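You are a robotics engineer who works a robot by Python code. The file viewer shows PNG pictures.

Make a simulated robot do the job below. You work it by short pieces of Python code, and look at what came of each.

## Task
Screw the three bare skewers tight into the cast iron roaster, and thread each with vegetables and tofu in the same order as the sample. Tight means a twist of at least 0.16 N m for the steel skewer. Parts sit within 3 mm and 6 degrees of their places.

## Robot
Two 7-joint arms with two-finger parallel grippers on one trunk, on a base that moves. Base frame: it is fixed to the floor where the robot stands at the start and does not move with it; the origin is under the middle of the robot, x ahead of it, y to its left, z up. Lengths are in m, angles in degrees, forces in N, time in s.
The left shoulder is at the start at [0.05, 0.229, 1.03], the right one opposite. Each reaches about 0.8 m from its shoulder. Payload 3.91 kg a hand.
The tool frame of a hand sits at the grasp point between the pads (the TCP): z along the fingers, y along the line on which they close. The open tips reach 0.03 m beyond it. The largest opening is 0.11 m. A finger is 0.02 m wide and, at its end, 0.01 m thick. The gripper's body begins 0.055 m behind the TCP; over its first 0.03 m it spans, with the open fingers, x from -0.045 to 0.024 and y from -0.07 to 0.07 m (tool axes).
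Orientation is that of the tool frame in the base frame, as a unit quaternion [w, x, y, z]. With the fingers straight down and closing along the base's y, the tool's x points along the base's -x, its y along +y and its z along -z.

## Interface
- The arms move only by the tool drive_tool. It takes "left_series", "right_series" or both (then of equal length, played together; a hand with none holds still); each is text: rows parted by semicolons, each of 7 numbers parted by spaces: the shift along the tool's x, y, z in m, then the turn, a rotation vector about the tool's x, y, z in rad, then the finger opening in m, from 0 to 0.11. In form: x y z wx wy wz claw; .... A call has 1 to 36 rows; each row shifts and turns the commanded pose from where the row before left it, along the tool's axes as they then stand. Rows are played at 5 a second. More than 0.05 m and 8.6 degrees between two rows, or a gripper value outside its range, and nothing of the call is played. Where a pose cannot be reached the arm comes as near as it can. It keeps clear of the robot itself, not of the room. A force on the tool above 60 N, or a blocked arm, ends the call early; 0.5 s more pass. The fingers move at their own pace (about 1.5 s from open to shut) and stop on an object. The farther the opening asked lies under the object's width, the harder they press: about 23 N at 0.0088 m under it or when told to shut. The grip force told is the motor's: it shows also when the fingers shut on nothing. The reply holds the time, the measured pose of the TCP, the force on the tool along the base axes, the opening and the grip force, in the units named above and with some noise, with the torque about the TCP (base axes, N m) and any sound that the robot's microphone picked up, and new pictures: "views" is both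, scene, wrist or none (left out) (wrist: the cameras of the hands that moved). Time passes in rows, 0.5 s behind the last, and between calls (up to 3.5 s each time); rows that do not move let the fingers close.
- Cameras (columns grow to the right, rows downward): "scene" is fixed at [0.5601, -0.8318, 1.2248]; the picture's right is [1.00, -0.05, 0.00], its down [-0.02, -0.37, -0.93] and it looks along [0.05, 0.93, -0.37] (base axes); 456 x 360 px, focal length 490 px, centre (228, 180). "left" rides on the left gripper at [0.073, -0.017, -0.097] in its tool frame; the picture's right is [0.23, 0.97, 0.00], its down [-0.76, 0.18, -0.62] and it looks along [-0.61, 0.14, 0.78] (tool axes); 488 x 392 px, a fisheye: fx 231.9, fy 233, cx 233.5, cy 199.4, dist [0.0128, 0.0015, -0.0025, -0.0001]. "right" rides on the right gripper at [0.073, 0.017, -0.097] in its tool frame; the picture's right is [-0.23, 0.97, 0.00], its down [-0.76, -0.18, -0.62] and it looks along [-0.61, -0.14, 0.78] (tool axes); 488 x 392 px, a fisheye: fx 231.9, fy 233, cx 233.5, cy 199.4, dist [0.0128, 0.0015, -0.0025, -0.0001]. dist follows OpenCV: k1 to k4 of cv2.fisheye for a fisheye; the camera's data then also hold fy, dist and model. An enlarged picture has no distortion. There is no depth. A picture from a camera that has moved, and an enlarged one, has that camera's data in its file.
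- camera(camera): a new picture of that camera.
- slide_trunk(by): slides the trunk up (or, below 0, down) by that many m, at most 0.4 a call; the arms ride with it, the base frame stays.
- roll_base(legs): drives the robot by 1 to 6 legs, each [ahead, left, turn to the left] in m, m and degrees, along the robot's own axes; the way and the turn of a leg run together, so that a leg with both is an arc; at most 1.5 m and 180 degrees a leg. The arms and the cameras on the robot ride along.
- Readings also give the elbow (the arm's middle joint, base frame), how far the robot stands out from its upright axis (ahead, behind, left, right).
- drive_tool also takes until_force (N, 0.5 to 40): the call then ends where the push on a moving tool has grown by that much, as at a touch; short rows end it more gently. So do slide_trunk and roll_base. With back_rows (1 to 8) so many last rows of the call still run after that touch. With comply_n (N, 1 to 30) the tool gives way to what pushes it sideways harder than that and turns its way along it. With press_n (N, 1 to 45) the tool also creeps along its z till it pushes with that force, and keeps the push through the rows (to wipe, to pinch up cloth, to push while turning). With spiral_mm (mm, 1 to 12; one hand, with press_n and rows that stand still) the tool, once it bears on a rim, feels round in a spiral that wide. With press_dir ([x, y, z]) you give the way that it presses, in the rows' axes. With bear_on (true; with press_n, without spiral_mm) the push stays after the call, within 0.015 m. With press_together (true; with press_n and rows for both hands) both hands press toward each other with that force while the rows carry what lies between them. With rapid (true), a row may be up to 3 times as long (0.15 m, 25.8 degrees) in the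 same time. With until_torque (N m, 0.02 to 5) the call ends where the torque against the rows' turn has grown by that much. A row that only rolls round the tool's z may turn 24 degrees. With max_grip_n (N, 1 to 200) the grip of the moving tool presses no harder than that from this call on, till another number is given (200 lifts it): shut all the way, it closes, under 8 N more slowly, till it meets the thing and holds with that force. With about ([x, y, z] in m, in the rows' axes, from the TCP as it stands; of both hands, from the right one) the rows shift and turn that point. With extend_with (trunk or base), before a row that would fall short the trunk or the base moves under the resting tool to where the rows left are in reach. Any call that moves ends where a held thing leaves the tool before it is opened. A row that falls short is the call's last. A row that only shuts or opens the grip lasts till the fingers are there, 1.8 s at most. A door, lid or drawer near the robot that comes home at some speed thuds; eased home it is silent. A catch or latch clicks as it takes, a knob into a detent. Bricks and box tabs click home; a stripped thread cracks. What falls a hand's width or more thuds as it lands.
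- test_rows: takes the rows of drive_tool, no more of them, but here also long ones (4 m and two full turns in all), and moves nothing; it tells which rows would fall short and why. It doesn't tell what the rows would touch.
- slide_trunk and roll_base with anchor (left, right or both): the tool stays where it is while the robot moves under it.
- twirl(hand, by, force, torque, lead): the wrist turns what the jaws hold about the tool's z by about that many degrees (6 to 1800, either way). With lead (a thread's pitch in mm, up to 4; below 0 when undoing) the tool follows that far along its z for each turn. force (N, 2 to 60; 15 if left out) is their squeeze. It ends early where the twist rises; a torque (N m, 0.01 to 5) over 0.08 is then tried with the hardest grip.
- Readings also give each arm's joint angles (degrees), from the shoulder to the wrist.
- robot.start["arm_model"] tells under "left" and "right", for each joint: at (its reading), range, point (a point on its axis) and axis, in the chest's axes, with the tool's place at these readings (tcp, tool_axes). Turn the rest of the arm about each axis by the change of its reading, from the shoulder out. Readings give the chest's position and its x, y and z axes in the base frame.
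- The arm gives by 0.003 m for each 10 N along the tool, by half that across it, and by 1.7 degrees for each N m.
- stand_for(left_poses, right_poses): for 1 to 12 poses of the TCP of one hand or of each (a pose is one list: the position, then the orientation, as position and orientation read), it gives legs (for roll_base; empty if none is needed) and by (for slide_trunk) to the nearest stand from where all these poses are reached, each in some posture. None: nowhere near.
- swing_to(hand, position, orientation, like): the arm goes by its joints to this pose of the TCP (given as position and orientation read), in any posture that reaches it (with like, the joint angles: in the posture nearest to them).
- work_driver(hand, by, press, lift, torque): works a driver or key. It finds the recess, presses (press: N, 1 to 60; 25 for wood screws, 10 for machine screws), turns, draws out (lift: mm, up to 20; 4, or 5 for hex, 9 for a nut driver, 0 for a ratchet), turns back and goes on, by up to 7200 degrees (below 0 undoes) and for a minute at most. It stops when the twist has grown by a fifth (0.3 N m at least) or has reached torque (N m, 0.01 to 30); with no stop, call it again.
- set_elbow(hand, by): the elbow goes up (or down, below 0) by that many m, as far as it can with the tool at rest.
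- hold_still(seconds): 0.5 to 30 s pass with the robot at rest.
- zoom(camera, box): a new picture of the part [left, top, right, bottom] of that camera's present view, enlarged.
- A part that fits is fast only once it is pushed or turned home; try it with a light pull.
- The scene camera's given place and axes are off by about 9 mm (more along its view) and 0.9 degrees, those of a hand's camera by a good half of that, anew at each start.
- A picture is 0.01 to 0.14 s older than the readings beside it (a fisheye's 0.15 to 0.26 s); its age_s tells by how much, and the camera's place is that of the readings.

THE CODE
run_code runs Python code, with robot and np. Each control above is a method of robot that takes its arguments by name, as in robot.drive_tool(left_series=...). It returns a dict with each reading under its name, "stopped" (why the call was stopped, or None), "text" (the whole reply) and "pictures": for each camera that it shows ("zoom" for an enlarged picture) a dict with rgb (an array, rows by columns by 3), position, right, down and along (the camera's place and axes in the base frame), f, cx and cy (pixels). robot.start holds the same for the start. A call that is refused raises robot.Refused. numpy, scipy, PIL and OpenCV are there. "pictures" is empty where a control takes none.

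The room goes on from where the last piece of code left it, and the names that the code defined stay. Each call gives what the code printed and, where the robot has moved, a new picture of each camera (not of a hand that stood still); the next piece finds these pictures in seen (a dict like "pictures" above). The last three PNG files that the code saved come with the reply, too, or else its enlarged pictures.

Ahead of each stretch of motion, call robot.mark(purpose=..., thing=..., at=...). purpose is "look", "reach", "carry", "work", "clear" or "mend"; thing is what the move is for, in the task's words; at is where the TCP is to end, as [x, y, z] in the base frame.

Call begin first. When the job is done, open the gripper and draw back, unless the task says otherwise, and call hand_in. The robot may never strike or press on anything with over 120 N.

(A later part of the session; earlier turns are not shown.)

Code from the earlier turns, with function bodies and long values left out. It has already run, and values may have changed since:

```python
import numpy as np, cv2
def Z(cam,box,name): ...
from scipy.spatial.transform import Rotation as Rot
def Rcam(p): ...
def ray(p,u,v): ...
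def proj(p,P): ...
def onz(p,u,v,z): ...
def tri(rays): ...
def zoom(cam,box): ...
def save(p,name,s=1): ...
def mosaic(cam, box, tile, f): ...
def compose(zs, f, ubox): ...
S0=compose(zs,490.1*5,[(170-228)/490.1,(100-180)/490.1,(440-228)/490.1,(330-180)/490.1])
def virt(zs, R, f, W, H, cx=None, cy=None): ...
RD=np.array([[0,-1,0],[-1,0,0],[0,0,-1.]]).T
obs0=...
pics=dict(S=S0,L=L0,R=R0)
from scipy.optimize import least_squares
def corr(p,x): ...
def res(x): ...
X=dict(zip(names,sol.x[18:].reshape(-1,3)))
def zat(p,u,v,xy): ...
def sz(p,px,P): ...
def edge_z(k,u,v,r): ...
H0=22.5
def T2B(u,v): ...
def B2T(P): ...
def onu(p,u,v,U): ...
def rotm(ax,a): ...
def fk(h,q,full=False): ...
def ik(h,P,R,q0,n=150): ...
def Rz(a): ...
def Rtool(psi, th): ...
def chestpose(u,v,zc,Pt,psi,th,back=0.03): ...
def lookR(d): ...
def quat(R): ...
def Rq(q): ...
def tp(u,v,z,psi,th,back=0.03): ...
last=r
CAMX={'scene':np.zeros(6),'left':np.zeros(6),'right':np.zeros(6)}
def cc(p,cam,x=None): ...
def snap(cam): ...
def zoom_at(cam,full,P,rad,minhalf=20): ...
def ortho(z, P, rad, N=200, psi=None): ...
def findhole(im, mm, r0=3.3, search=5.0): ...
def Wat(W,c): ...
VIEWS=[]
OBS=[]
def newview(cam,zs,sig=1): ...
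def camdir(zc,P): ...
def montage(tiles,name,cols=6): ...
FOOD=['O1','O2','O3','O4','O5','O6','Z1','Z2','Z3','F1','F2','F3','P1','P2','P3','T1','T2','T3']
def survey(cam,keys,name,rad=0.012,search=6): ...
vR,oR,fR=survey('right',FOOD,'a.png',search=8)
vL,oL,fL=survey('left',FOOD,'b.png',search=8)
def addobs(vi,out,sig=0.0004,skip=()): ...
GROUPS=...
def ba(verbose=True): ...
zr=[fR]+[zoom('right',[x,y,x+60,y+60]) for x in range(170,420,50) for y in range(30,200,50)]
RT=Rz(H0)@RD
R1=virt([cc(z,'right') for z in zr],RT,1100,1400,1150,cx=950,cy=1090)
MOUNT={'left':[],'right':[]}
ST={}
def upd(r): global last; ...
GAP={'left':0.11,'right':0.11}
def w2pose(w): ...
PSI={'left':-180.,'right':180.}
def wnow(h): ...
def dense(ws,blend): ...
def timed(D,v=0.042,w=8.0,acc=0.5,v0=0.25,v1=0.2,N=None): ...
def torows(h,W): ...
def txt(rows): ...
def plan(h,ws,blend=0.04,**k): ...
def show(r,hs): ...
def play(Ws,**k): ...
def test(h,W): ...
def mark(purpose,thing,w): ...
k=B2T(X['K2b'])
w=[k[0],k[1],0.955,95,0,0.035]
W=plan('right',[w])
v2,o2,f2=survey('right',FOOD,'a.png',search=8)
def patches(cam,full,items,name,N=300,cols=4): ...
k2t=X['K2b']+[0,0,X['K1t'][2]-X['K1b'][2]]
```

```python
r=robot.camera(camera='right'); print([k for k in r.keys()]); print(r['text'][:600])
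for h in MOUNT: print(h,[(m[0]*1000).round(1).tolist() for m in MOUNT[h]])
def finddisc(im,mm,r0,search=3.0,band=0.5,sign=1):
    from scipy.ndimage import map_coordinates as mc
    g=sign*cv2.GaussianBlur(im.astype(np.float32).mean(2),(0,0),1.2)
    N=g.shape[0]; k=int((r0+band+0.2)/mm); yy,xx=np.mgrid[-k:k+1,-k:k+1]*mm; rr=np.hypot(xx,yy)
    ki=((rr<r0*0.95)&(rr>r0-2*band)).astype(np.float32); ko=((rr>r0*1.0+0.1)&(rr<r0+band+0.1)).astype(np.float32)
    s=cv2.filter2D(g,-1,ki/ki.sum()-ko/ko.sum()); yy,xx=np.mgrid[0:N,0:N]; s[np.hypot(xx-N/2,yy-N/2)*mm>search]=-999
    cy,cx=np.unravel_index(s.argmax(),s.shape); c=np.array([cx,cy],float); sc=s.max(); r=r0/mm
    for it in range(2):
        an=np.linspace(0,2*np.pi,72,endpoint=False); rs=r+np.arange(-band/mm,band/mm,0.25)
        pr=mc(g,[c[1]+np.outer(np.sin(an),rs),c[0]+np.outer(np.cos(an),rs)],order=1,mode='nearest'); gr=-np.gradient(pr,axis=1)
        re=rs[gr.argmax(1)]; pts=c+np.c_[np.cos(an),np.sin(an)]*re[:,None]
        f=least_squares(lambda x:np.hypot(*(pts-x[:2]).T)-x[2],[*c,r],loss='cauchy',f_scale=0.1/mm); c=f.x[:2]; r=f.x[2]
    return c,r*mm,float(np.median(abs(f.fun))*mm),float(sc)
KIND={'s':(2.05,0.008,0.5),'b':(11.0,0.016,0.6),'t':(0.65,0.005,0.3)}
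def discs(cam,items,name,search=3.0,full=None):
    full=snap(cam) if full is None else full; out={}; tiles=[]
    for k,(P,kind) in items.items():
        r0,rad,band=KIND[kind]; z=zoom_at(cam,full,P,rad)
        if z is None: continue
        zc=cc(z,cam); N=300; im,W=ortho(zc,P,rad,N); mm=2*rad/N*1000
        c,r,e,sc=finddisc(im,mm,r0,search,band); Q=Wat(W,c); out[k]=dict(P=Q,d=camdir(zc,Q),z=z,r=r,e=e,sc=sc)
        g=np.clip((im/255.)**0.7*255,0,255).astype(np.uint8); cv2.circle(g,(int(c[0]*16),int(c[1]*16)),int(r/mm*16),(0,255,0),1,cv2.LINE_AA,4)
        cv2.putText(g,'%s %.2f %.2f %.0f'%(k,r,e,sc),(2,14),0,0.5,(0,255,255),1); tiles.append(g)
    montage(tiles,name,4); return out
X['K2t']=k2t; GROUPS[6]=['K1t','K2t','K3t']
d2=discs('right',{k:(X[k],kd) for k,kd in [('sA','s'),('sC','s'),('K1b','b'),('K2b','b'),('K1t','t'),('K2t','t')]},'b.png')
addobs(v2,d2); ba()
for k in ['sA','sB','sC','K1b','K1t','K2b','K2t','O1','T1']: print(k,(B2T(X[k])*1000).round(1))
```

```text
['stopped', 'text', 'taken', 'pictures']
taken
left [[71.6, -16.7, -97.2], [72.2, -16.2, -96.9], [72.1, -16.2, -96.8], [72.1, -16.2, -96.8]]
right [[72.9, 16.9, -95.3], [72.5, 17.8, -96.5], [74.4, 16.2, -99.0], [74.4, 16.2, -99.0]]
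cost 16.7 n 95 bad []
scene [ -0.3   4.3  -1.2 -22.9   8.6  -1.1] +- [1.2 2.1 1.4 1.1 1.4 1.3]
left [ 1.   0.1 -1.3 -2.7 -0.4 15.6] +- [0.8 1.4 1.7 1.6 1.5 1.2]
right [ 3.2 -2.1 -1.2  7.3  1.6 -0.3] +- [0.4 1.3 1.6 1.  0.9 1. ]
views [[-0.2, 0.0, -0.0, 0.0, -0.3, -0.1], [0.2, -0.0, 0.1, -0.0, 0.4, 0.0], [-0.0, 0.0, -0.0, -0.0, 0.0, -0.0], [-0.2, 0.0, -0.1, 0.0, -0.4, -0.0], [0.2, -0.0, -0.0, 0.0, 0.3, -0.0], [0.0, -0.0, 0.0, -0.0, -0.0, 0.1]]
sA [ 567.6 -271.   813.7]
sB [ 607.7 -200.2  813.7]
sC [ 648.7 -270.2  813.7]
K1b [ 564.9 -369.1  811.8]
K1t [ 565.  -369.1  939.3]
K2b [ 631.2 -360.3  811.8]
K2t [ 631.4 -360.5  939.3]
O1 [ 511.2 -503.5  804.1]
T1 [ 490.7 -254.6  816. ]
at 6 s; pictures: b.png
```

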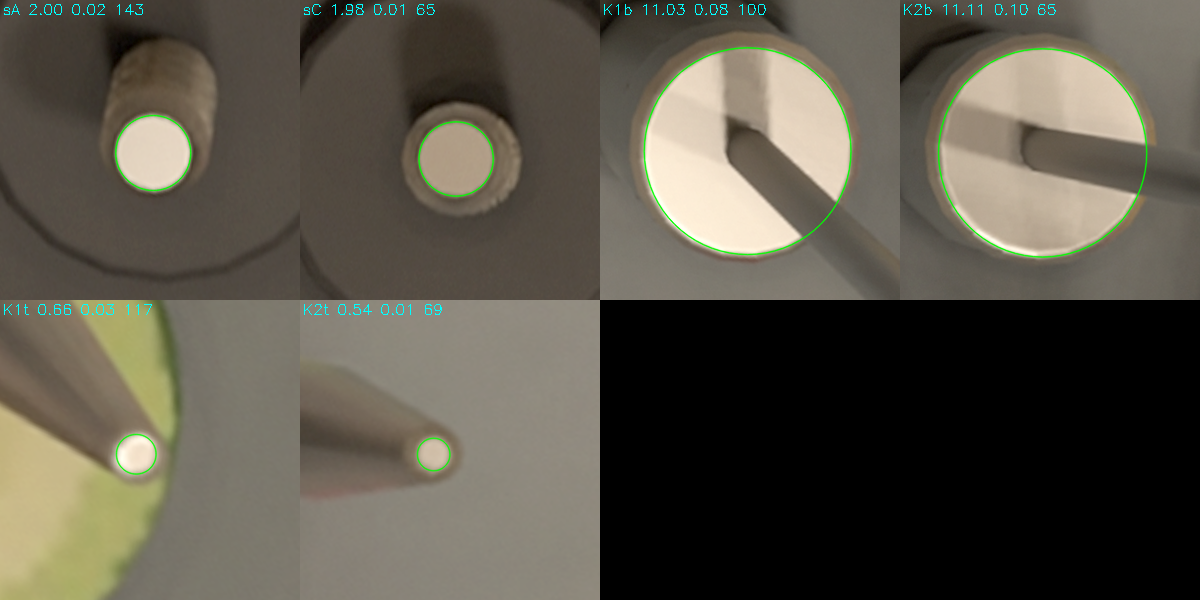

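```python
for h in MOUNT: MOUNT[h]=MOUNT[h][:2]
def upd(r=None):
    global last
    if r is not None: last=r
    for h,s in (('left',-1),('right',1)):
        p=snap(h); U,_,Vt=np.linalg.svd(Rcam(p)); Rc=U@Vt
        if r is not None and h+'_position' in r:
            P=np.array(r[h+'_position']); q=np.array(r[h+'_orientation']); R=Rq(q/np.linalg.norm(q)); MOUNT[h].append((R.T@(p['position']-P),R.T@Rc))
        mt=np.array([0.0727,s*0.0168,-0.097]); U,_,Vt=np.linalg.svd(np.mean([m[1] for m in MOUNT[h]],0)); mR=U@Vt
        R2=Rc@mR.T; ST[h]=dict(P=p['position']-R2@mt,R=R2,pic=p)
upd(); print(wnow('right'))
k=B2T((X['K2b']+X['K2t'])/2); w=np.array([k[0],k[1],0.874,95,0,0.022])
W=plan('right',[[k[0],k[1],0.93,95,0,0.03],w],blend=0.01,v=0.03)
W=np.r_[W,[np.r_[w[:5],0.0]],[np.r_[w[:5],0.0]]]
mark('reach','bare skewer',w); r=play({'right':W}); print(w)
```

```text
[ 6.31646355e-01 -3.61215113e-01  9.54934463e-01  9.48658615e+01
 -6.24354221e-02  3.50000000e-02]
right t 8.2 tip [ 632.8 -362.2  873. ] psi,tilt [9.523e+01 8.000e-02] gap 0.004 grip 22.8 F [0.3, 0.1, 0.6] T [-0.01, 0.04, 0.02] q [108, 33, -102, 99, -75, 86, -32] elbow [ 0.49 -0.62  1.11]
  >> None ["right joints allow a turn about the tool's z of: [220.0, -140.0]"]
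[ 6.31277355e-01 -3.60364344e-01  8.74000000e-01  9.50000000e+01
  0.00000000e+00  2.20000000e-02]
at 8 s; pictures: scene, right
```

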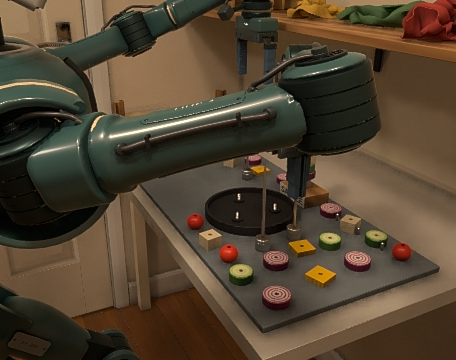

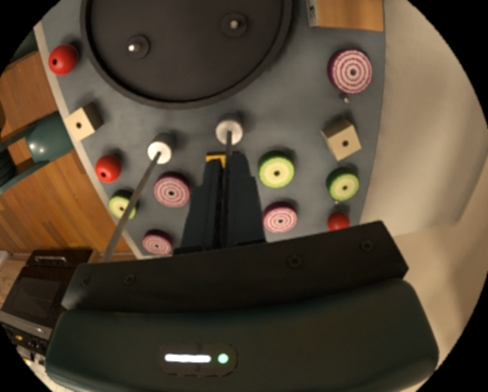

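```python
print(last['right_position'],ST['right']['P'].round(4)); upd(); print(ST['right']['P'].round(4))
for h in MOUNT: print(h,[(m[0]*1000).round(1).tolist() for m in MOUNT[h]])
v3,o3,f3=survey('right',FOOD,'a.png',search=6)
print({k:((B2T(o3[k]['P'])-B2T(X[k]))[:2]*1000).round(1).tolist() for k in o3})
d3=discs('right',{k:(X[k],kd) for k,kd in [('sA','s'),('sC','s'),('K1b','b'),('K2b','b')]},'b.png')
print({k:((B2T(d3[k]['P'])-B2T(X[k]))[:2]*1000).round(1).tolist() for k in d3})
```

```text
[0.7236, -0.0923, 0.9028] [ 0.7233 -0.0925  0.903 ]
[ 0.7233 -0.0925  0.903 ]
left [[71.6, -16.7, -97.2], [72.2, -16.2, -96.9], [72.1, -16.2, -96.8]]
right [[72.9, 16.9, -95.3], [72.5, 17.8, -96.5], [72.6, 16.4, -97.3]]
right pose spread mm [0. 0. 0.] [0. 0. 0.]
{'O1': [1.2, -0.3], 'O2': [0.9, -0.6], 'O3': [0.6, -0.1], 'O4': [-0.1, -0.5], 'Z1': [1.1, -0.5], 'Z2': [0.4, -0.2], 'Z3': [0.1, -0.0], 'F1': [0.9, -0.9], 'F2': [0.2, -0.3], 'T1': [0.9, -1.0], 'T2': [1.1, -0.7]}
{'sA': [0.6, -1.0], 'sC': [0.3, -0.9], 'K1b': [0.8, -0.6], 'K2b': [1.7, -0.6]}
at 8 s; pictures: a.png, b.png
```

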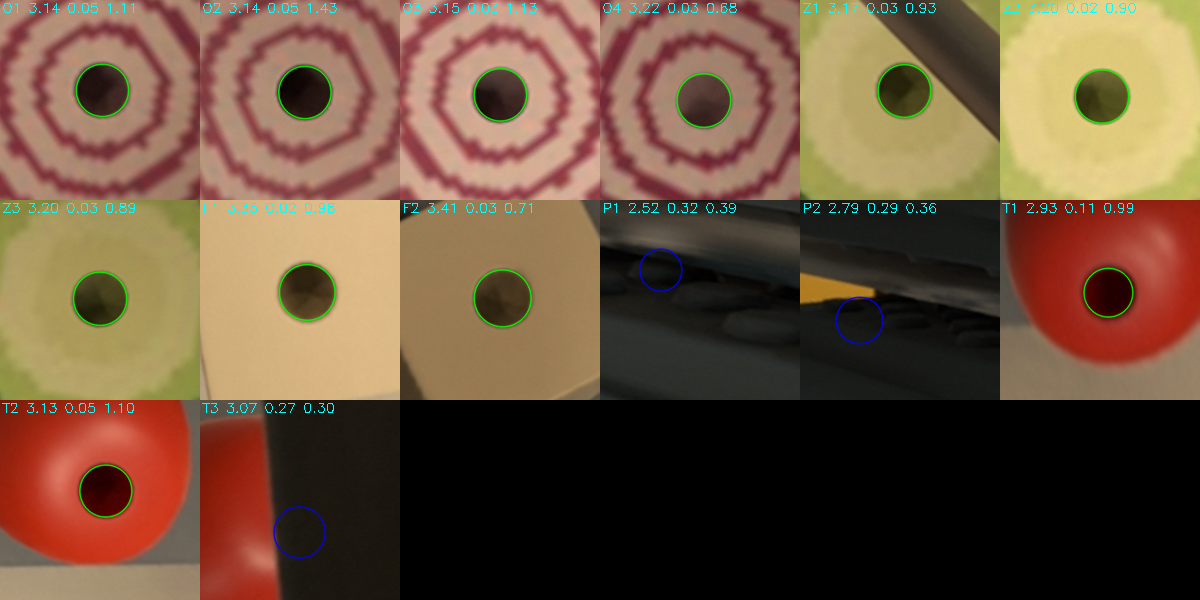

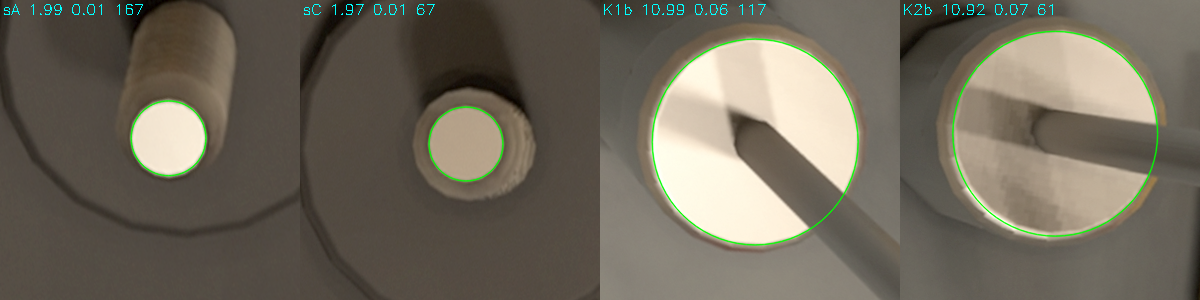

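```python
import inspect
def ba(verbose=True):
    ks=sorted({o[1] for o in OBS}); cams=['scene','left','right']; nv=len(VIEWS)
    vi=np.array([o[0] for o in OBS]); ki=np.array([ks.index(o[1]) for o in OBS]); D=np.array([o[2] for o in OBS]); sg=np.array([o[3] for o in OBS])
    VP=np.array([v['position'] for v in VIEWS]); VR=np.array([Rcam(v) for v in VIEWS]); ci=np.array([cams.index(v['cam']) for v in VIEWS]); vs=np.array([v['sig'] for v in VIEWS])
    e1=np.cross(D,[0,1,0.]); e1/=np.linalg.norm(e1,axis=1)[:,None]; e2=np.cross(D,e1)
    X0=np.array([X[k] for k in ks]); gi=[[ks.index(k) for k in g if k in ks] for g in GROUPS]
    up=[(ks.index(a),ks.index(b)) for a,b in [('K1b','K1t'),('K2b','K2t'),('K3b','K3t')] if a in ks and b in ks]
    def res(x):
        cx=x[:18].reshape(3,6); vx=x[18:18+6*nv].reshape(nv,6); P=x[18+6*nv:].reshape(-1,3); t=cx[ci]+vx
        pos=VP+np.einsum('vij,vj->vi',VR,t[:,:3]); R=VR@Rot.from_rotvec(t[:,3:]).as_matrix()
        d=np.einsum('oi,oij->oj',P[ki]-pos[vi],R[vi]); d/=np.linalg.norm(d,axis=1)[:,None]
        r=[(d*e1).sum(1)/sg,(d*e2).sum(1)/sg,(cx/np.array([[.007]*3+[.012]*3,[.003]*3+[.006]*3,[.003]*3+[.006]*3])).ravel(),(vx/np.array([.0005]*3+[.0015]*3)/vs[:,None]).ravel(),((P-X0)/0.05).ravel()]
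        r+=[(P[g,2]-P[g,2].mean())/0.0001 for g in gi if len(g)>1]+[(P[a,:2]-P[b,:2])/0.0001 for a,b in up]
        return np.concatenate(r)
    s=least_squares(res,np.r_[np.concatenate([CAMX[c] for c in cams]),np.concatenate([v.get('x',np.zeros(6)) for v in VIEWS]),X0.ravel()],x_scale=0.001,loss='soft_l1',f_scale=2)
    for i,c in enumerate(cams): CAMX[c]=s.x[6*i:6*i+6]
    for v,x in zip(VIEWS,s.x[18:18+6*nv].reshape(nv,6)): v['x']=x
    for k,P in zip(ks,s.x[18+6*nv:].reshape(-1,3)): X[k]=P
    n=len(OBS); e=np.hypot(s.fun[:n],s.fun[n:2*n]); C=np.sqrt(np.diag(np.linalg.inv(s.jac.T@s.jac)))
    if verbose:
        print('cost',round(s.cost,1),'n',n,'bad',[(OBS[i][0],OBS[i][1],round(e[i],1)) for i in np.where(e>3)[0]])
        for i,c in list(enumerate(cams))[1:]: print(c,(CAMX[c]*1000).round(1),'+-',(C[6*i:6*i+6]*1000).round(1))
        print('last views',(s.x[18:18+6*nv].reshape(nv,6)[-3:]*1000).round(1).tolist())
    return s
def mountR(h):
    U,_,Vt=np.linalg.svd(np.mean([m[1] for m in MOUNT[h]],0)); return U@Vt
def mountT(h): return np.array([0.0727,0.0168 if h=='right' else -0.0168,-0.097])
def vtool(vi):
    # tool pose in the map as this view shows it
    v=VIEWS[vi]; h=v['cam']; p=cc(v,h,v['x']); R=Rcam(p)@mountR(h).T; return p['position']-R@mountT(h),R
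def vray(vi,d):
    v=VIEWS[vi]; p=cc(v,v['cam'],CAMX[v['cam']]+v['x']); return p['position'],Rcam(p)@d
def vonz(vi,d,z): o,dd=vray(vi,d); return o+dd*(z-o[2])/dd[2]
def pose2w(P,R,psi0=90):
    y=R[:,1]; psi=np.degrees(np.arctan2(y[0],-y[1]))-H0; psi=psi0+(psi-psi0+180)%360-180
    f=Rz(psi+H0)[:,0]; return np.r_[B2T(P+0.03*R[:,2])*1000,psi,np.degrees(np.arctan2(R[:,2]@f,-R[2,2])),np.degrees(np.arcsin(y[2]))]
np.set_printoptions(suppress=True)
addobs(v3,o3,skip=('T1',)); addobs(v3,d3,skip=('K2b',)); ba()
for vi in (v2,v3): print(pose2w(*vtool(vi)).round(2))
Pk=vonz(v3,d3['K2b']['d'],X['K2b'][2]); P,R=vtool(v3); print('foot',B2T(Pk)*1000,'was',B2T(X['K2b'])*1000,'in tool',R.T@(Pk-P)*1000)
for k in ['sA','sB','sC','K1b','K1t','O1','T1']: print(k,(B2T(X[k])*1000).round(1))
```

```text
cost 15.8 n 108 bad []
left [ 0.8 -0.3 -1.4 -2.2  0.2 14.5] +- [1.2 1.6 1.8 2.  2.1 2. ]
right [ 2.5 -2.1 -1.3  7.4  1.9 -0.5] +- [0.6 1.4 1.7 1.1 1.4 1.8]
last views [[0.1, -0.1, 0.0, 0.4, 0.1, -0.0], [0.2, -0.0, 0.4, -0.5, 0.8, -0.1], [-0.1, -0.0, -0.5, 0.1, -0.3, 1.0]]
[ 631.96 -361.66  954.68   94.85   -0.14   -0.13]
[ 632.73 -361.87  873.36   95.18    0.08   -0.03]
foot [ 632.20414424 -360.75171158  811.24560037] was [ 631.03373712 -360.75131928  811.24560037] in tool [ 1.08381726 -0.39085651 92.11649284]
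sA [ 567.2 -271.4  813.2]
sB [ 607.3 -200.5  813.2]
sC [ 648.5 -270.5  813.2]
K1b [ 564.6 -369.5  811.3]
K1t [ 564.6 -369.5  939. ]
O1 [ 511.  -504.3  803.5]
T1 [ 490.3 -255.   815.5]
at 8 s; pictures: none, as the robot has not moved
```

```python
def meas(h,r=None):
    p=snap(h); U,_,Vt=np.linalg.svd(Rcam(p)); Rc=U@Vt
    if r is not None and h+'_position' in r:
        P=np.array(r[h+'_position']); q=np.array(r[h+'_orientation']); R=Rq(q/np.linalg.norm(q)); MOUNT[h].append((R.T@(p['position']-P),R.T@Rc))
    R2=Rc@mountR(h).T; P2=p['position']-R2@mountT(h)
    if r is not None and h+'_position' in r: P2=(P2+P)/2
    return P2,R2
def fuse(h,Pm,Rm,g):
    s=ST[h]; s['P']=s['P']+g*(Pm-s['P']); s['R']=Rot.from_rotvec(g*Rot.from_matrix(Rm@s['R'].T).as_rotvec()).as_matrix()@s['R']
def play(Ws,g=0.3,**k):
    global last
    n=max(len(W) for W in Ws.values()); a={}
    for h,W in Ws.items():
        W=np.array(list(W)+[W[-1]]*(n-len(W))); a[h+'_series']=txt(torows(h,W))
    r=robot.drive_tool(**a,**k); last=r
    for h,W in Ws.items():
        GAP[h]=W[-1][5]; PSI[h]=W[-1][3]; P,R=w2pose(W[-1]); ST[h]=dict(P=P,R=R); Pm,Rm=meas(h,r)
        e=B2T(Pm-P)*1000; print('  err mm',e.round(1),'deg',np.degrees(Rot.from_matrix(Rm@R.T).as_rotvec()).round(2))
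        fuse(h,Pm,Rm,1.0 if (r['stopped'] or np.linalg.norm(e)>4) else g)
    show(r,Ws); return r
def show(r,hs):
    for h in hs:
        w=wnow(h); print(h,'t',r['time_s'],'tip',(w[:3]*1000).round(1),'psi,tilt',w[3:5].round(2),'gap',r[h+'_finger_gap'],'grip',r[h+'_finger_force'],'F',r[h+'_contact_force'],'T',r[h+'_wrist_torque'],'q',np.round(r[h+'_joint angles']).astype(int).tolist(),'elbow',B2T(r[h+'_elbow']).round(2))
    ex=[l for l in r['text'].split('\n') if not l.startswith(('left_','right_','time_s','trunk travel','robot x','stands out','chest')) and 'joints allow' not in l]
    if r['stopped'] or ex: print('  >>',r['stopped'],ex)
P,R=w2pose([0.6324,-0.3617,0.8735,95.05,0,0]); ST['right']=dict(P=P,R=R)
s=B2T(X['sC']); off=np.array([0.6322-0.6324,-0.36075+0.3617])
w=[s[0]-off[0],s[1]-off[1],0.9045,95,0,0]
W=plan('right',[[0.6324,-0.3617,0.918,95,0,0],[w[0],w[1],0.918,95,0,0],w],blend=[0.02,0.012],v=0.03)
mark('carry','bare skewer',w); r=play({'right':W})
```

```text
err mm [ 0.4 -0.6  0.7] deg [0.18 0.07 0.15]
right t 10.0 tip [ 648.8 -271.6  904.7] psi,tilt [95.04  0.06] gap 0.004 grip 23.1 F [0.3, 0.0, -1.6] T [-0.02, -0.02, 0.02] q [110, 17, -100, 85, -71, 88, -29] elbow [ 0.51 -0.54  1.13]
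at 10 s; pictures: scene, right
```

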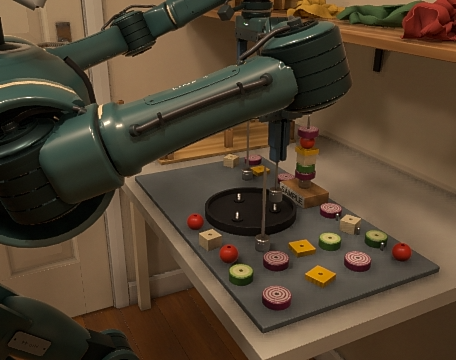

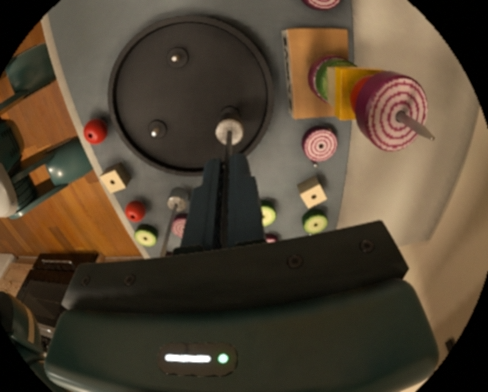

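```python
v4,o4,f4=survey('right',FOOD,'a.png',search=5)
d4=discs('right',{'sA':(X['sA'],'s'),'sB':(X['sB'],'s'),'K1b':(X['K1b'],'b'),'foot':(np.r_[X['sC'][:2],0.8113+0.031],'b')},'b.png')
addobs(v4,o4); addobs(v4,d4,skip=('foot',)); ba()
P,R=vtool(v4); print(pose2w(P,R).round(2))
Pk=vonz(v4,d4['foot']['d'],P[2]-0.0921); print('foot',B2T(Pk)*1000,'stud',B2T(X['sC'])*1000,'in tool',R.T@(Pk-P)*1000)
def sceneview(P,half,name,s=2):
    u,v=proj(cc(robot.start['pictures']['scene'],'scene'),P); z=zoom('scene',[u-half*1.27,v-half,u+half*1.27,v+half]); save(z,name,s); return cc(z,'scene')
sv=sceneview(X['sC']+[0,0,0.01],25,'c.png')
```

```text
right pose spread mm [0. 0. 0.] [0. 0. 0.]
cost 67.3 n 118 bad [(7, 'K1b', np.float64(16.6))]
left [ 0.9 -0.2 -1.1 -2.3  0.1 14.8] +- [1.2 1.5 1.8 2.  2.1 2. ]
right [ 2.6 -2.  -1.5  6.9  1.4 -0.2] +- [0.6 1.4 1.7 1.1 1.4 1.7]
last views [[0.6, -0.3, 0.8, -0.1, 0.8, -0.1], [0.1, -0.3, -0.0, 0.5, -0.2, 1.0], [-0.6, 1.5, -2.1, -3.2, -0.4, 0.1]]
[ 649.12 -272.11  908.34   95.13    0.02   -0.04]
foot [ 648.44215608 -271.02780025  846.23836109] stud [ 648.7532025  -270.51947704  812.81538644] in tool [ 1.12080262 -0.54210639 92.10076591]
at 10 s; pictures: a.png, b.png, c.png
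```

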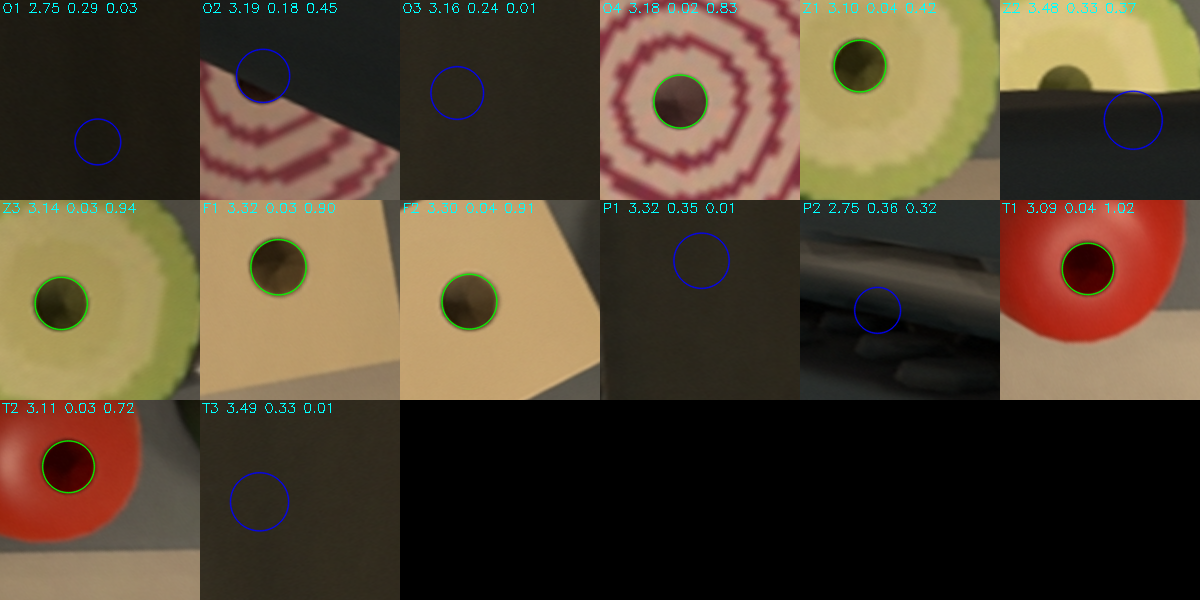

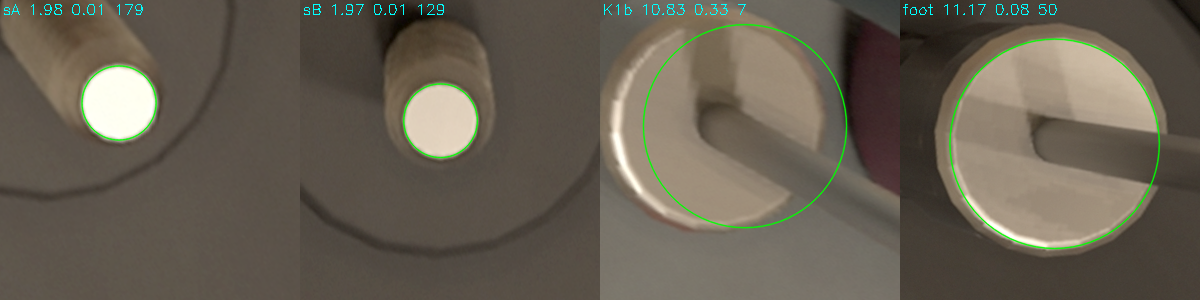

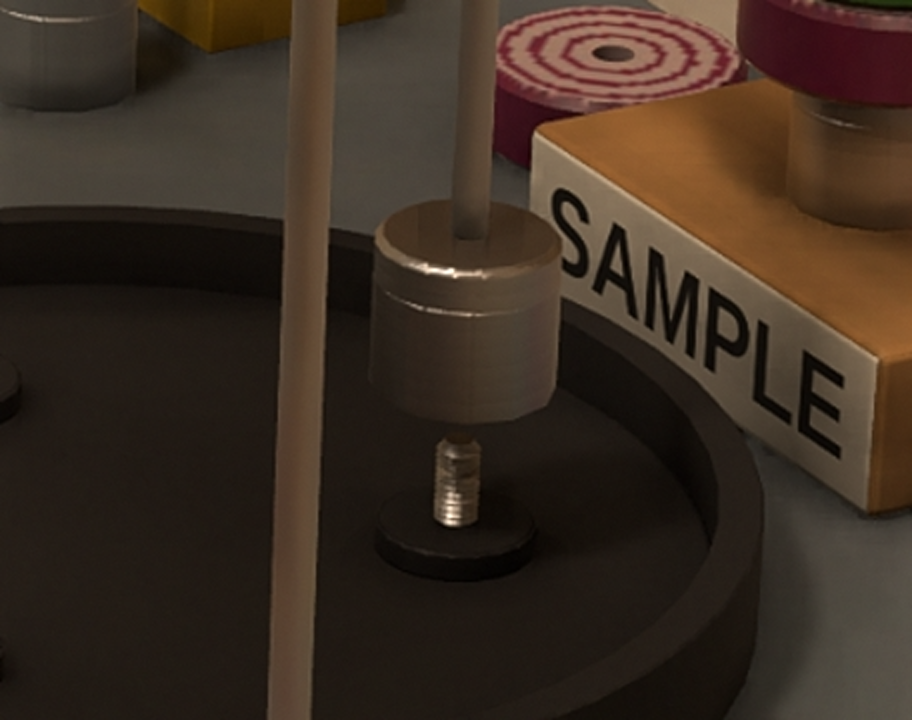

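```python
OBS[:]=[o for o in OBS if not(o[0]==v4 and o[1]=='K1b')]
for vi in (vR,vL,v2,v4): VIEWS[vi]['sig']=4
r=robot.hold_still(seconds=0.5); Pm,Rm=meas('right',r); print(pose2w(Pm,Rm).round(2),r['right_contact_force'],r['time_s'])
v5,o5,f5=survey('right',['O4','Z1','Z3','F1','F2','T1','T2','O5'],'a.png',search=5)
d5=discs('right',{'sA':(X['sA'],'s'),'sB':(X['sB'],'s'),'foot':(np.r_[X['sC'][:2],0.8113+0.031],'b')},'b.png')
addobs(v5,o5); addobs(v5,d5,skip=('foot',)); ba()
P,R=vtool(v5); print(pose2w(P,R).round(2), pose2w(*vtool(v3)).round(2))
Pk=vonz(v5,d5['foot']['d'],P[2]-0.0921); print('foot',B2T(Pk)*1000,'stud',B2T(X['sC'])*1000,'in tool',R.T@(Pk-P)*1000)
```

```text
[ 649.2  -271.97  904.92   95.17    0.13    0.01] [-0.3, 0.7, -1.1] 10.5
right pose spread mm [0. 0. 0.] [0. 0. 0.]
cost 16.4 n 126 bad []
left [-0.1 -0.4 -1.2 -2.2  0.  13.3] +- [1.7 1.8 2.  2.4 2.4 2.7]
right [ 2.3 -1.8 -1.2  6.4  2.  -1. ] +- [1.2 1.6 1.8 1.3 1.8 2.3]
last views [[0.4, -0.0, -0.2, 0.5, 0.4, 0.8], [-0.3, 1.9, -2.2, -2.8, -0.1, -0.5], [-0.4, 0.0, 0.2, -0.9, -0.1, -0.5]]
[ 649.47 -272.23  905.23   95.19    0.09   -0.03] [ 633.32 -362.19  873.23   95.2     0.03   -0.03]
foot [ 648.55517218 -271.28058606  843.12753721] stud [ 648.73640887 -271.04567334  813.30235488] in tool [ 0.92801796 -0.79517383 92.10192058]
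at 11 s; pictures: scene, a.png, b.png
```

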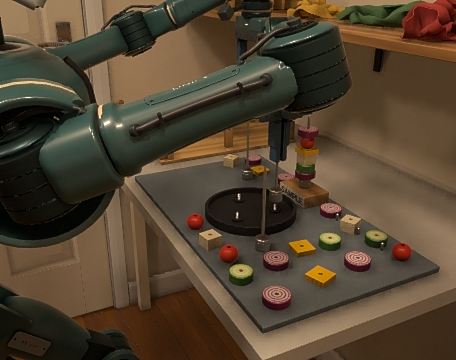

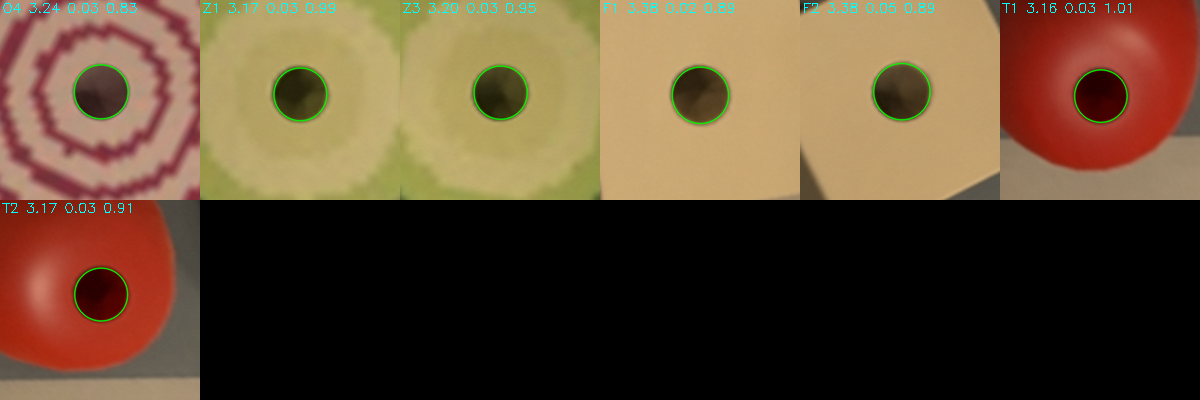

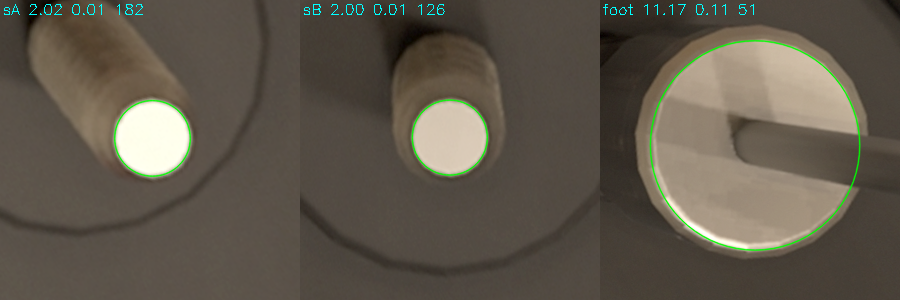

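```python
w0=wnow('right'); w0[3:5]=[95,0]; w0[:2]+=[0.0002,0.0002]
W=np.array([w0-[0,0,d,0,0,0] for d in [0.003,0.006,0.008,0.010,0.012,0.014,0.016,0.018,0.020]])
mark('carry','bare skewer',W[-1]); r=play({'right':W},until_force=4)
sv=sceneview(X['sC']+[0,0,0.005],25,'c.png')
```

```text
err mm [ 0.4 -0.   3.5] deg [0.08 0.05 0.16]
right t 12.7 tip [ 649.4 -271.4  888.2] psi,tilt [95.16  0.09] gap 0.004 grip 22.1 F [0.3, -1.5, -0.3] T [0.03, 0.03, -0.01] q [108, 17, -100, 86, -72, 86, -28] elbow [ 0.51 -0.54  1.12]
  >> stopped in row 9 (right hand): the force on the tool changed by as much as was asked; the commanded pose now lies on the row's line, as far along as the tool got ["stopped in row 9 (right hand): the force on the tool changed by as much as was asked; the commanded pose now lies on the row's line, as far along as the tool got"]
at 13 s; pictures: scene, right, c.png
```

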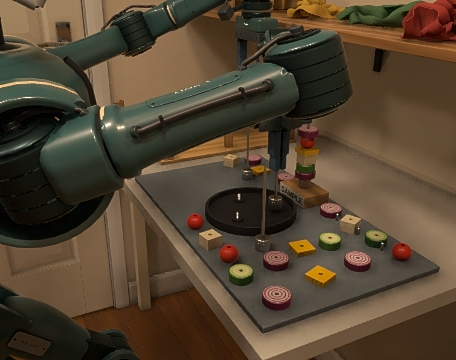

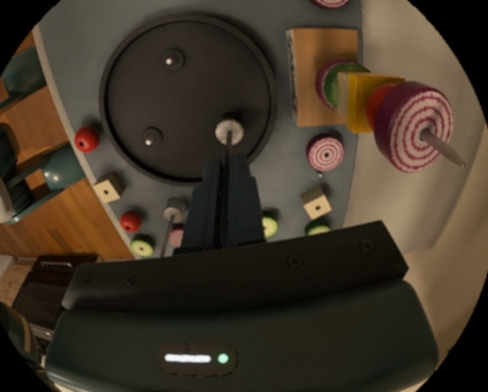

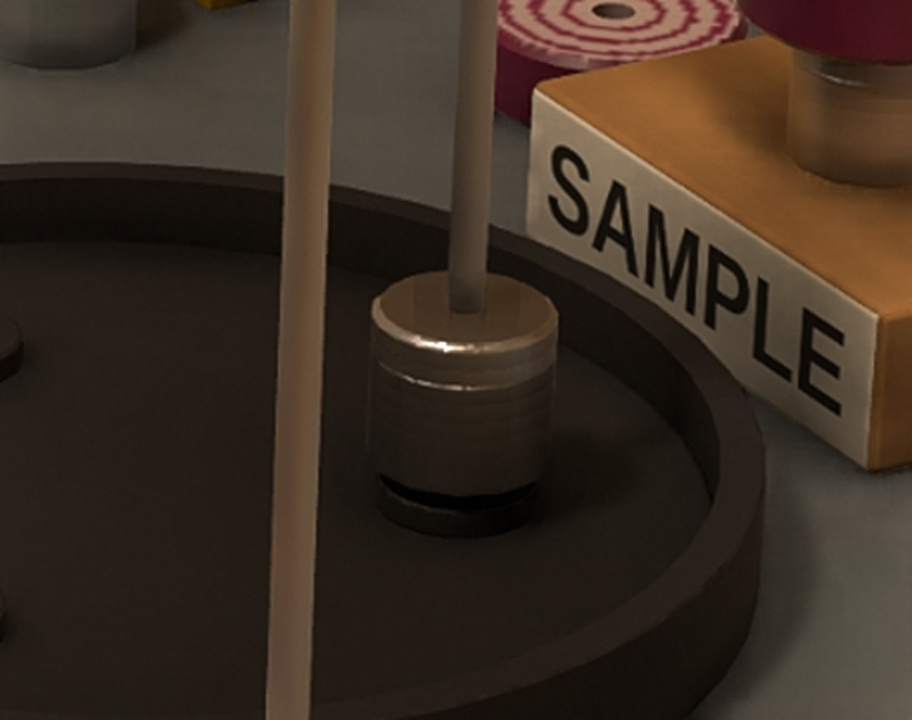

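```python
mark('work','bare skewer',wnow('right'))
rows=[[0,0,0,0,0,np.radians(23.5),0.0]]*8
try:
    r=robot.drive_tool(right_series=txt(rows),about=[0.001,0,0],press_n=3,until_torque=0.15)
except robot.Refused as e:
    print('refused',e)
    rows=[[0,0,0.000065,0,0,np.radians(23.5),0.0]]*8
    try: r=robot.drive_tool(right_series=txt(rows),about=[0.001,0,0],until_torque=0.15)
    except robot.Refused as e: print('refused',e); r=None
if r:
    PSI['right']=-90; fuse('right',*meas('right',r),1.0); show(r,['right']); sv=sceneview(X['sC']+[0,0,0.005],25,'c.png')
```

```text
right t 15.1 tip [ 649.7 -269.6  887.9] psi,tilt [-92.83  -0.05] gap 0.004 grip 22.7 F [1.2, 1.0, 0.5] T [0.01, 0.03, 0.01] q [120, 12, -118, 86, -58, 75, 154] elbow [ 0.5  -0.52  1.18]
at 15 s; pictures: scene, right, c.png
```

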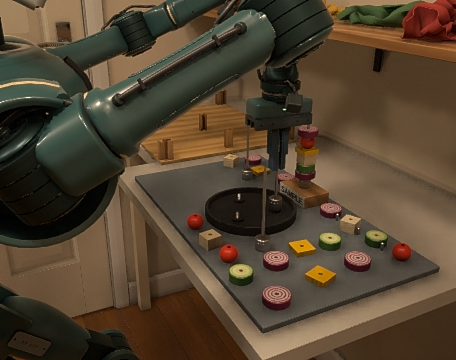

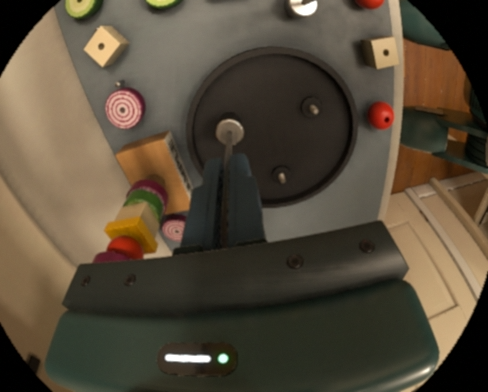

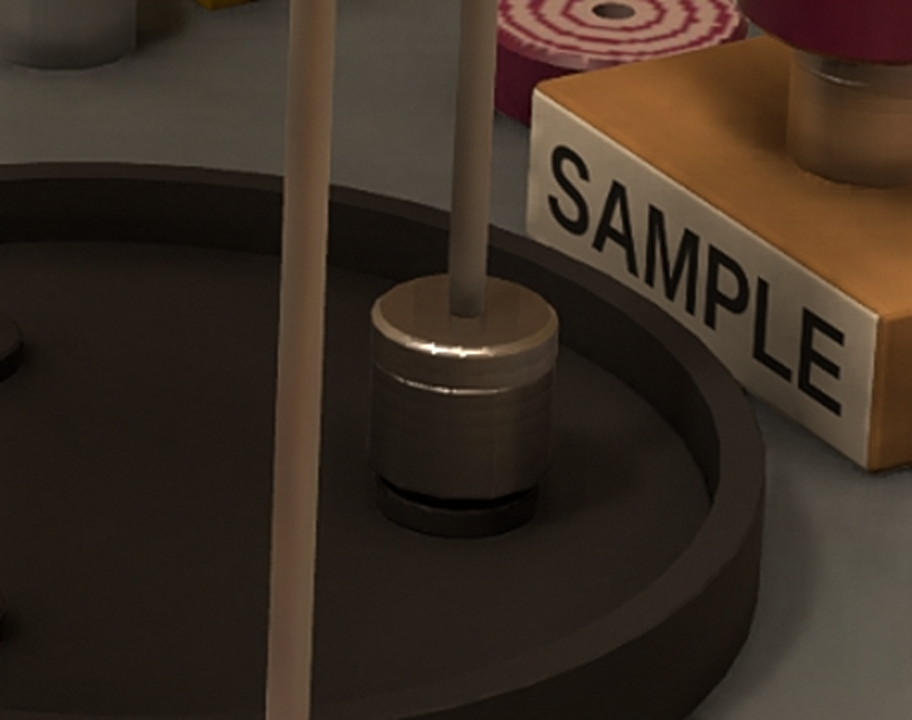

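```python
r=robot.drive_tool(right_series=txt([[0,0,0,0,0,0,0.013],[0.001,0,0,0,0,0,0.013],[0,0,0,0,0,0,0.013],[0,0,0,0,0,0,0.013]])); GAP['right']=0.013
fuse('right',*meas('right',r),1.0); show(r,['right'])
v6,o6,f6=survey('right',['O4','Z3','Z2','F1','F2','T1','T2','O5','P2'],'a.png',search=5)
d6=discs('right',{'sA':(X['sA'],'s'),'sB':(X['sB'],'s'),'foot':(np.r_[X['sC'][:2],0.8113+0.0145],'b')},'b.png')
addobs(v6,o6); addobs(v6,d6,skip=('foot',)); ba()
P,R=vtool(v6); print(pose2w(P,R).round(2))
Pk=vonz(v6,d6['foot']['d'],P[2]-0.0921); print('foot',B2T(Pk)*1000,'stud',B2T(X['sC'])*1000,'in tool',R.T@(Pk-P)*1000)
P,R=vtool(v5);Pk=vonz(v5,d5['foot']['d'],P[2]-0.0921); print('v5 in tool',R.T@(Pk-P)*1000)
```

```text
right t 16.2 tip [ 648.7 -270.9  886.4] psi,tilt [-92.99   0.02] gap 0.0134 grip 0.2 F [0.4, 0.2, 0.1] T [0.03, -0.03, -0.01] q [120, 13, -118, 86, -58, 74, 154] elbow [ 0.49 -0.52  1.18]
right pose spread mm [0. 0. 0.] [0. 0. 0.]
cost 23.4 n 133 bad []
left [ 0.1 -0.3 -0.9 -2.2 -0.2 13.7] +- [1.1 1.6 1.8 2.3 2.3 2.3]
right [ 2.7 -1.6 -1.4  6.7  1.5 -1.4] +- [0.4 1.4 1.7 1.  1.4 1.8]
last views [[-0.2, 1.6, -1.9, -2.9, -0.1, 0.3], [-0.4, -0.2, 0.6, -0.8, -0.2, 0.2], [0.0, 0.7, -1.0, -0.1, 0.3, -1.9]]
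[ 648.18 -271.11  887.36  267.11    0.03   -0.13]
foot [ 648.83084186 -271.65240025  825.26173502] stud [ 649.05288262 -271.04797587  813.17526229] in tool [ 0.47789169 -0.54112635 92.10166328]
v5 in tool [ 0.76420456 -0.63667201 92.10155295]
at 16 s; pictures: scene, right, a.png, b.png
```

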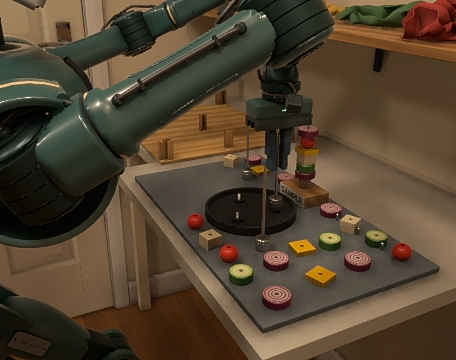

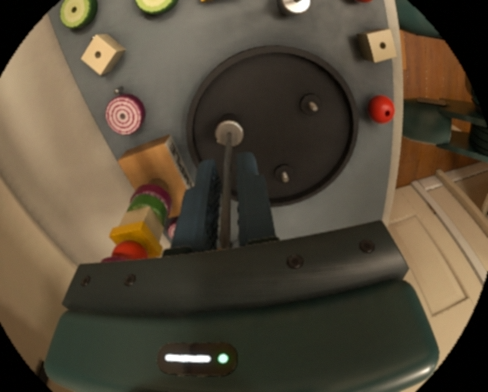

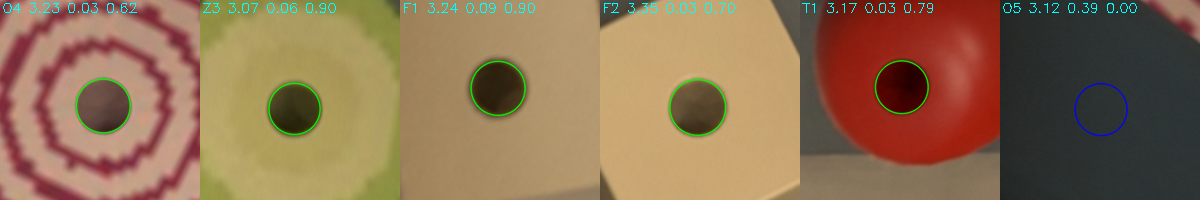

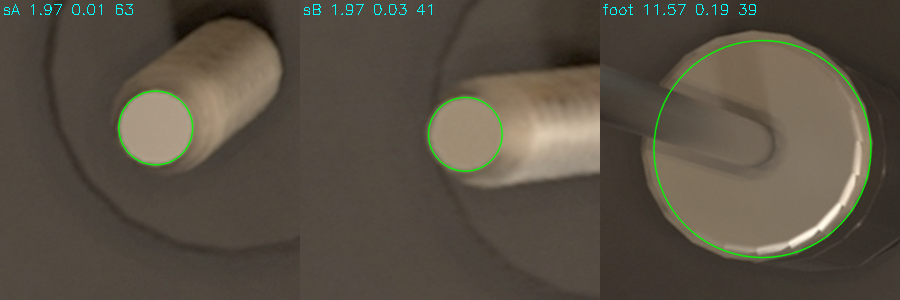

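```python
r=robot.drive_tool(right_series=txt([[0,0,0,0,0,-np.radians(23.5),0.013]]*8))
print(r['right_joint angles'],r['time_s'])
r=robot.twirl(hand='right',by=1800,force=20,torque=0.22,lead=1.0); print(r['text'])
PSI['right']=90; fuse('right',*meas('right',r),1.0); show(r,['right']); sv=sceneview(X['sC']+[0,0,0.005],25,'c.png')
```

```text
[106.4, 16.9, -98.1, 86.1, -74.3, 87.8, -27.7] 18.3
time_s: 79.2
left_position: [0.6878, 0.2529, 1.0326]
left_orientation: [0.001, -0.194, 0.981, 0.0]
left_contact_force: [0.1, 0.2, -0.5]
left_mean force: [-0.02, 0.06, 0.16]
left_wrist_torque: [0.03, -0.06, 0.03]
left_finger_gap: 0.1101
left_finger_force: 0.1
left_joint angles: [102.1, 28.1, -72.9, 63.3, 89.6, -115.1, 36.7]
left_elbow: [0.4176, 0.3011, 1.0945]
right_position: [0.7027, -0.0002, 0.9156]
right_orientation: [0.001, 0.998, -0.069, 0.0]
right_contact_force: [0.2, -0.2, -0.2]
right_mean force: [-0.1, 0.1, 0.15]
right_wrist_torque: [-0.02, 0.0, -0.01]
right_finger_gap: 0.0113
right_finger_force: 0.0
right_joint angles: [98.4, 17.3, -87.9, 86.1, -82.3, 95.1, 99.7]
right_elbow: [0.6901, -0.3009, 1.0782]
trunk travel left (down, up): [-0.251, 0.252]
robot x, y, heading: [0.2548, -0.1567, 22.4]
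stands out: [0.603, 0.295, 0.428, 0.361]
chest position: [0.2549, -0.1543, 1.0296]
chest axes: [[0.9246, 0.3809, 0.0], [-0.3809, 0.9246, 0.0], [0.0, 0.0, 1.0]]
fingers rolled: 987.0
strokes: 8
stopped: it turns too hard, or the strokes slip, at about 0.08 N m
right t 79.2 tip [ 648.7 -269.4  884.8] psi,tilt [-30.48   0.11] gap 0.0113 grip 0.0 F [0.2, -0.2, -0.2] T [-0.02, 0.0, -0.01] q [98, 17, -88, 86, -82, 95, 100] elbow [ 0.52 -0.54  1.08]
  >> it turns too hard, or the strokes slip, at about 0.08 N m ['fingers rolled: 987.0', 'strokes: 8', 'stopped: it turns too hard, or the strokes slip, at about 0.08 N m']
at 79 s; pictures: scene, right, c.png
```

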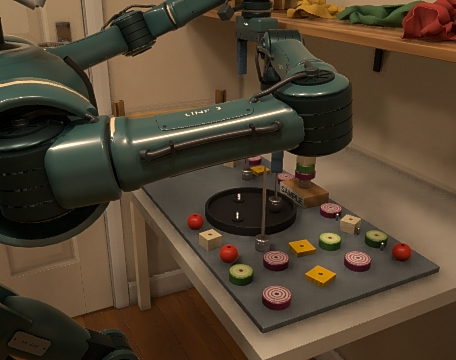

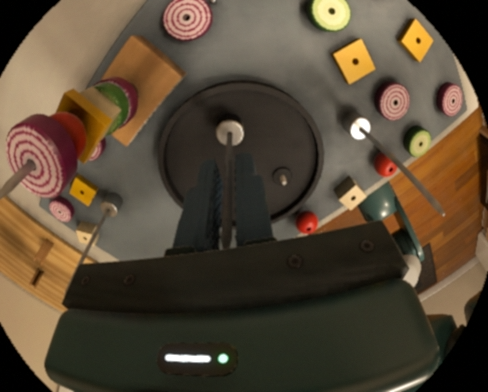

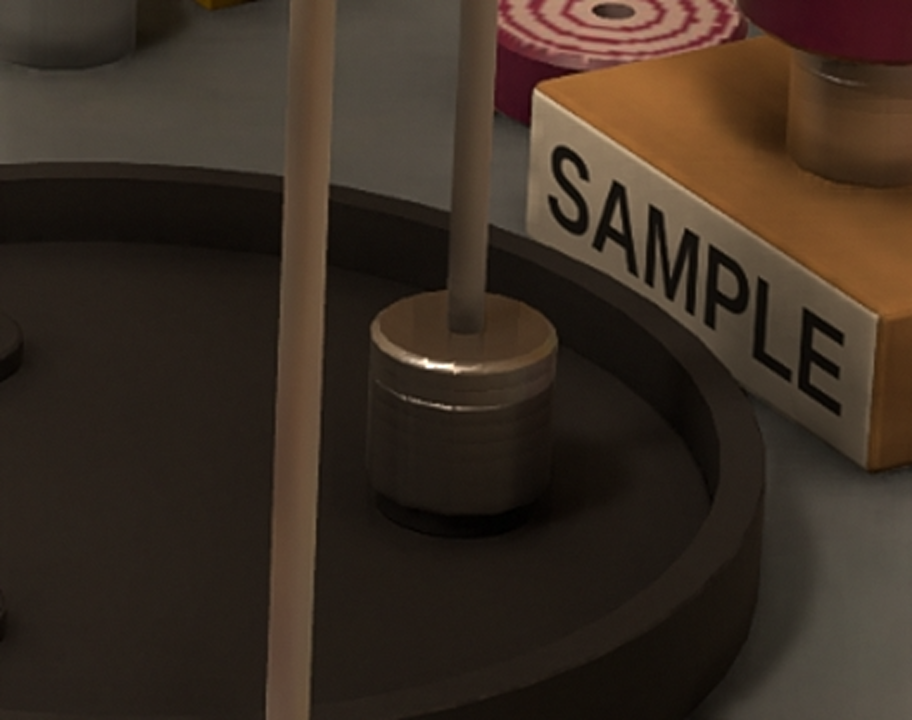

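```python
v7,o7,f7=survey('right',['O1','O2','O4','Z1','Z2','F1','T1','T2','P1','P2','P3','O6','F3'],'a.png',search=5)
d7=discs('right',{'sA':(X['sA'],'s'),'K1b':(X['K1b'],'b'),'K3b':(X['K3b'],'b'),'foot':(np.r_[X['sC'][:2],0.823],'b')},'b.png')
addobs(v7,o7); addobs(v7,d7,skip=('foot','K3b')); ba()
P,R=vtool(v7); print(pose2w(P,R,0).round(2),'stud',B2T(X['sC'])*1000)
o,d=vray(v7,d7['foot']['d']); t=np.dot(X['sC'][:2]-o[:2],d[:2])/np.dot(d[:2],d[:2]); print('foot top',B2T(o+t*d)*1000)
# rim height: overlay circles on the first scene mosaic
Sc=cc(S0,'scene'); ctr=(X['sA']+X['sB']+X['sC'])/3; im=S0['rgb'].copy(); im=np.clip((im/255.)**0.6*255,0,255).astype(np.uint8)
an=np.linspace(0,2*np.pi,60)
def circ(im,p,c,r,z,col):
    for uv in proj(p,np.c_[c[0]+r*np.cos(an),c[1]+r*np.sin(an),np.full(60,z)]): cv2.circle(im,(int(uv[0]),int(uv[1])),1,col,-1)
circ(im,Sc,ctr,0.086,0.806,(0,255,0)); circ(im,Sc,ctr,0.086,0.790,(255,255,0)); circ(im,Sc,X['K1b'],0.012,0.790,(255,255,0)); circ(im,Sc,X['O2'],0.021,0.790,(255,255,0)); circ(im,Sc,X['sA'],0.0105,0.801,(255,255,0))
save(im[420:880,150:680],'c.png',2); print(B2T(ctr))
```

```text
right pose spread mm [0. 0. 0.] [0. 0. 0.]
cost 30.7 n 147 bad []
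left [ 0.6 -0.7 -1.  -2.1 -0.1 12.9] +- [1.1 1.6 1.8 2.3 2.3 2.3]
right [ 2.7 -2.1 -1.9  6.3  1.8 -2.1] +- [0.3 1.4 1.7 0.9 1.3 1.7]
last views [[-0.5, -0.3, 0.7, -0.6, -0.4, 0.3], [0.1, 1.4, -0.3, -0.1, 0.6, -1.7], [0.2, -0.1, -1.2, -0.4, 0.1, -0.5]]
[ 648.67 -270.28  884.89  -30.45    0.09   -0.01] stud [ 648.93837869 -270.48970085  812.96399216]
foot top [ 648.84346413 -270.58303854  823.28766863]
[ 0.60806795 -0.24752848  0.81296843]
at 79 s; pictures: a.png, b.png, c.png
```

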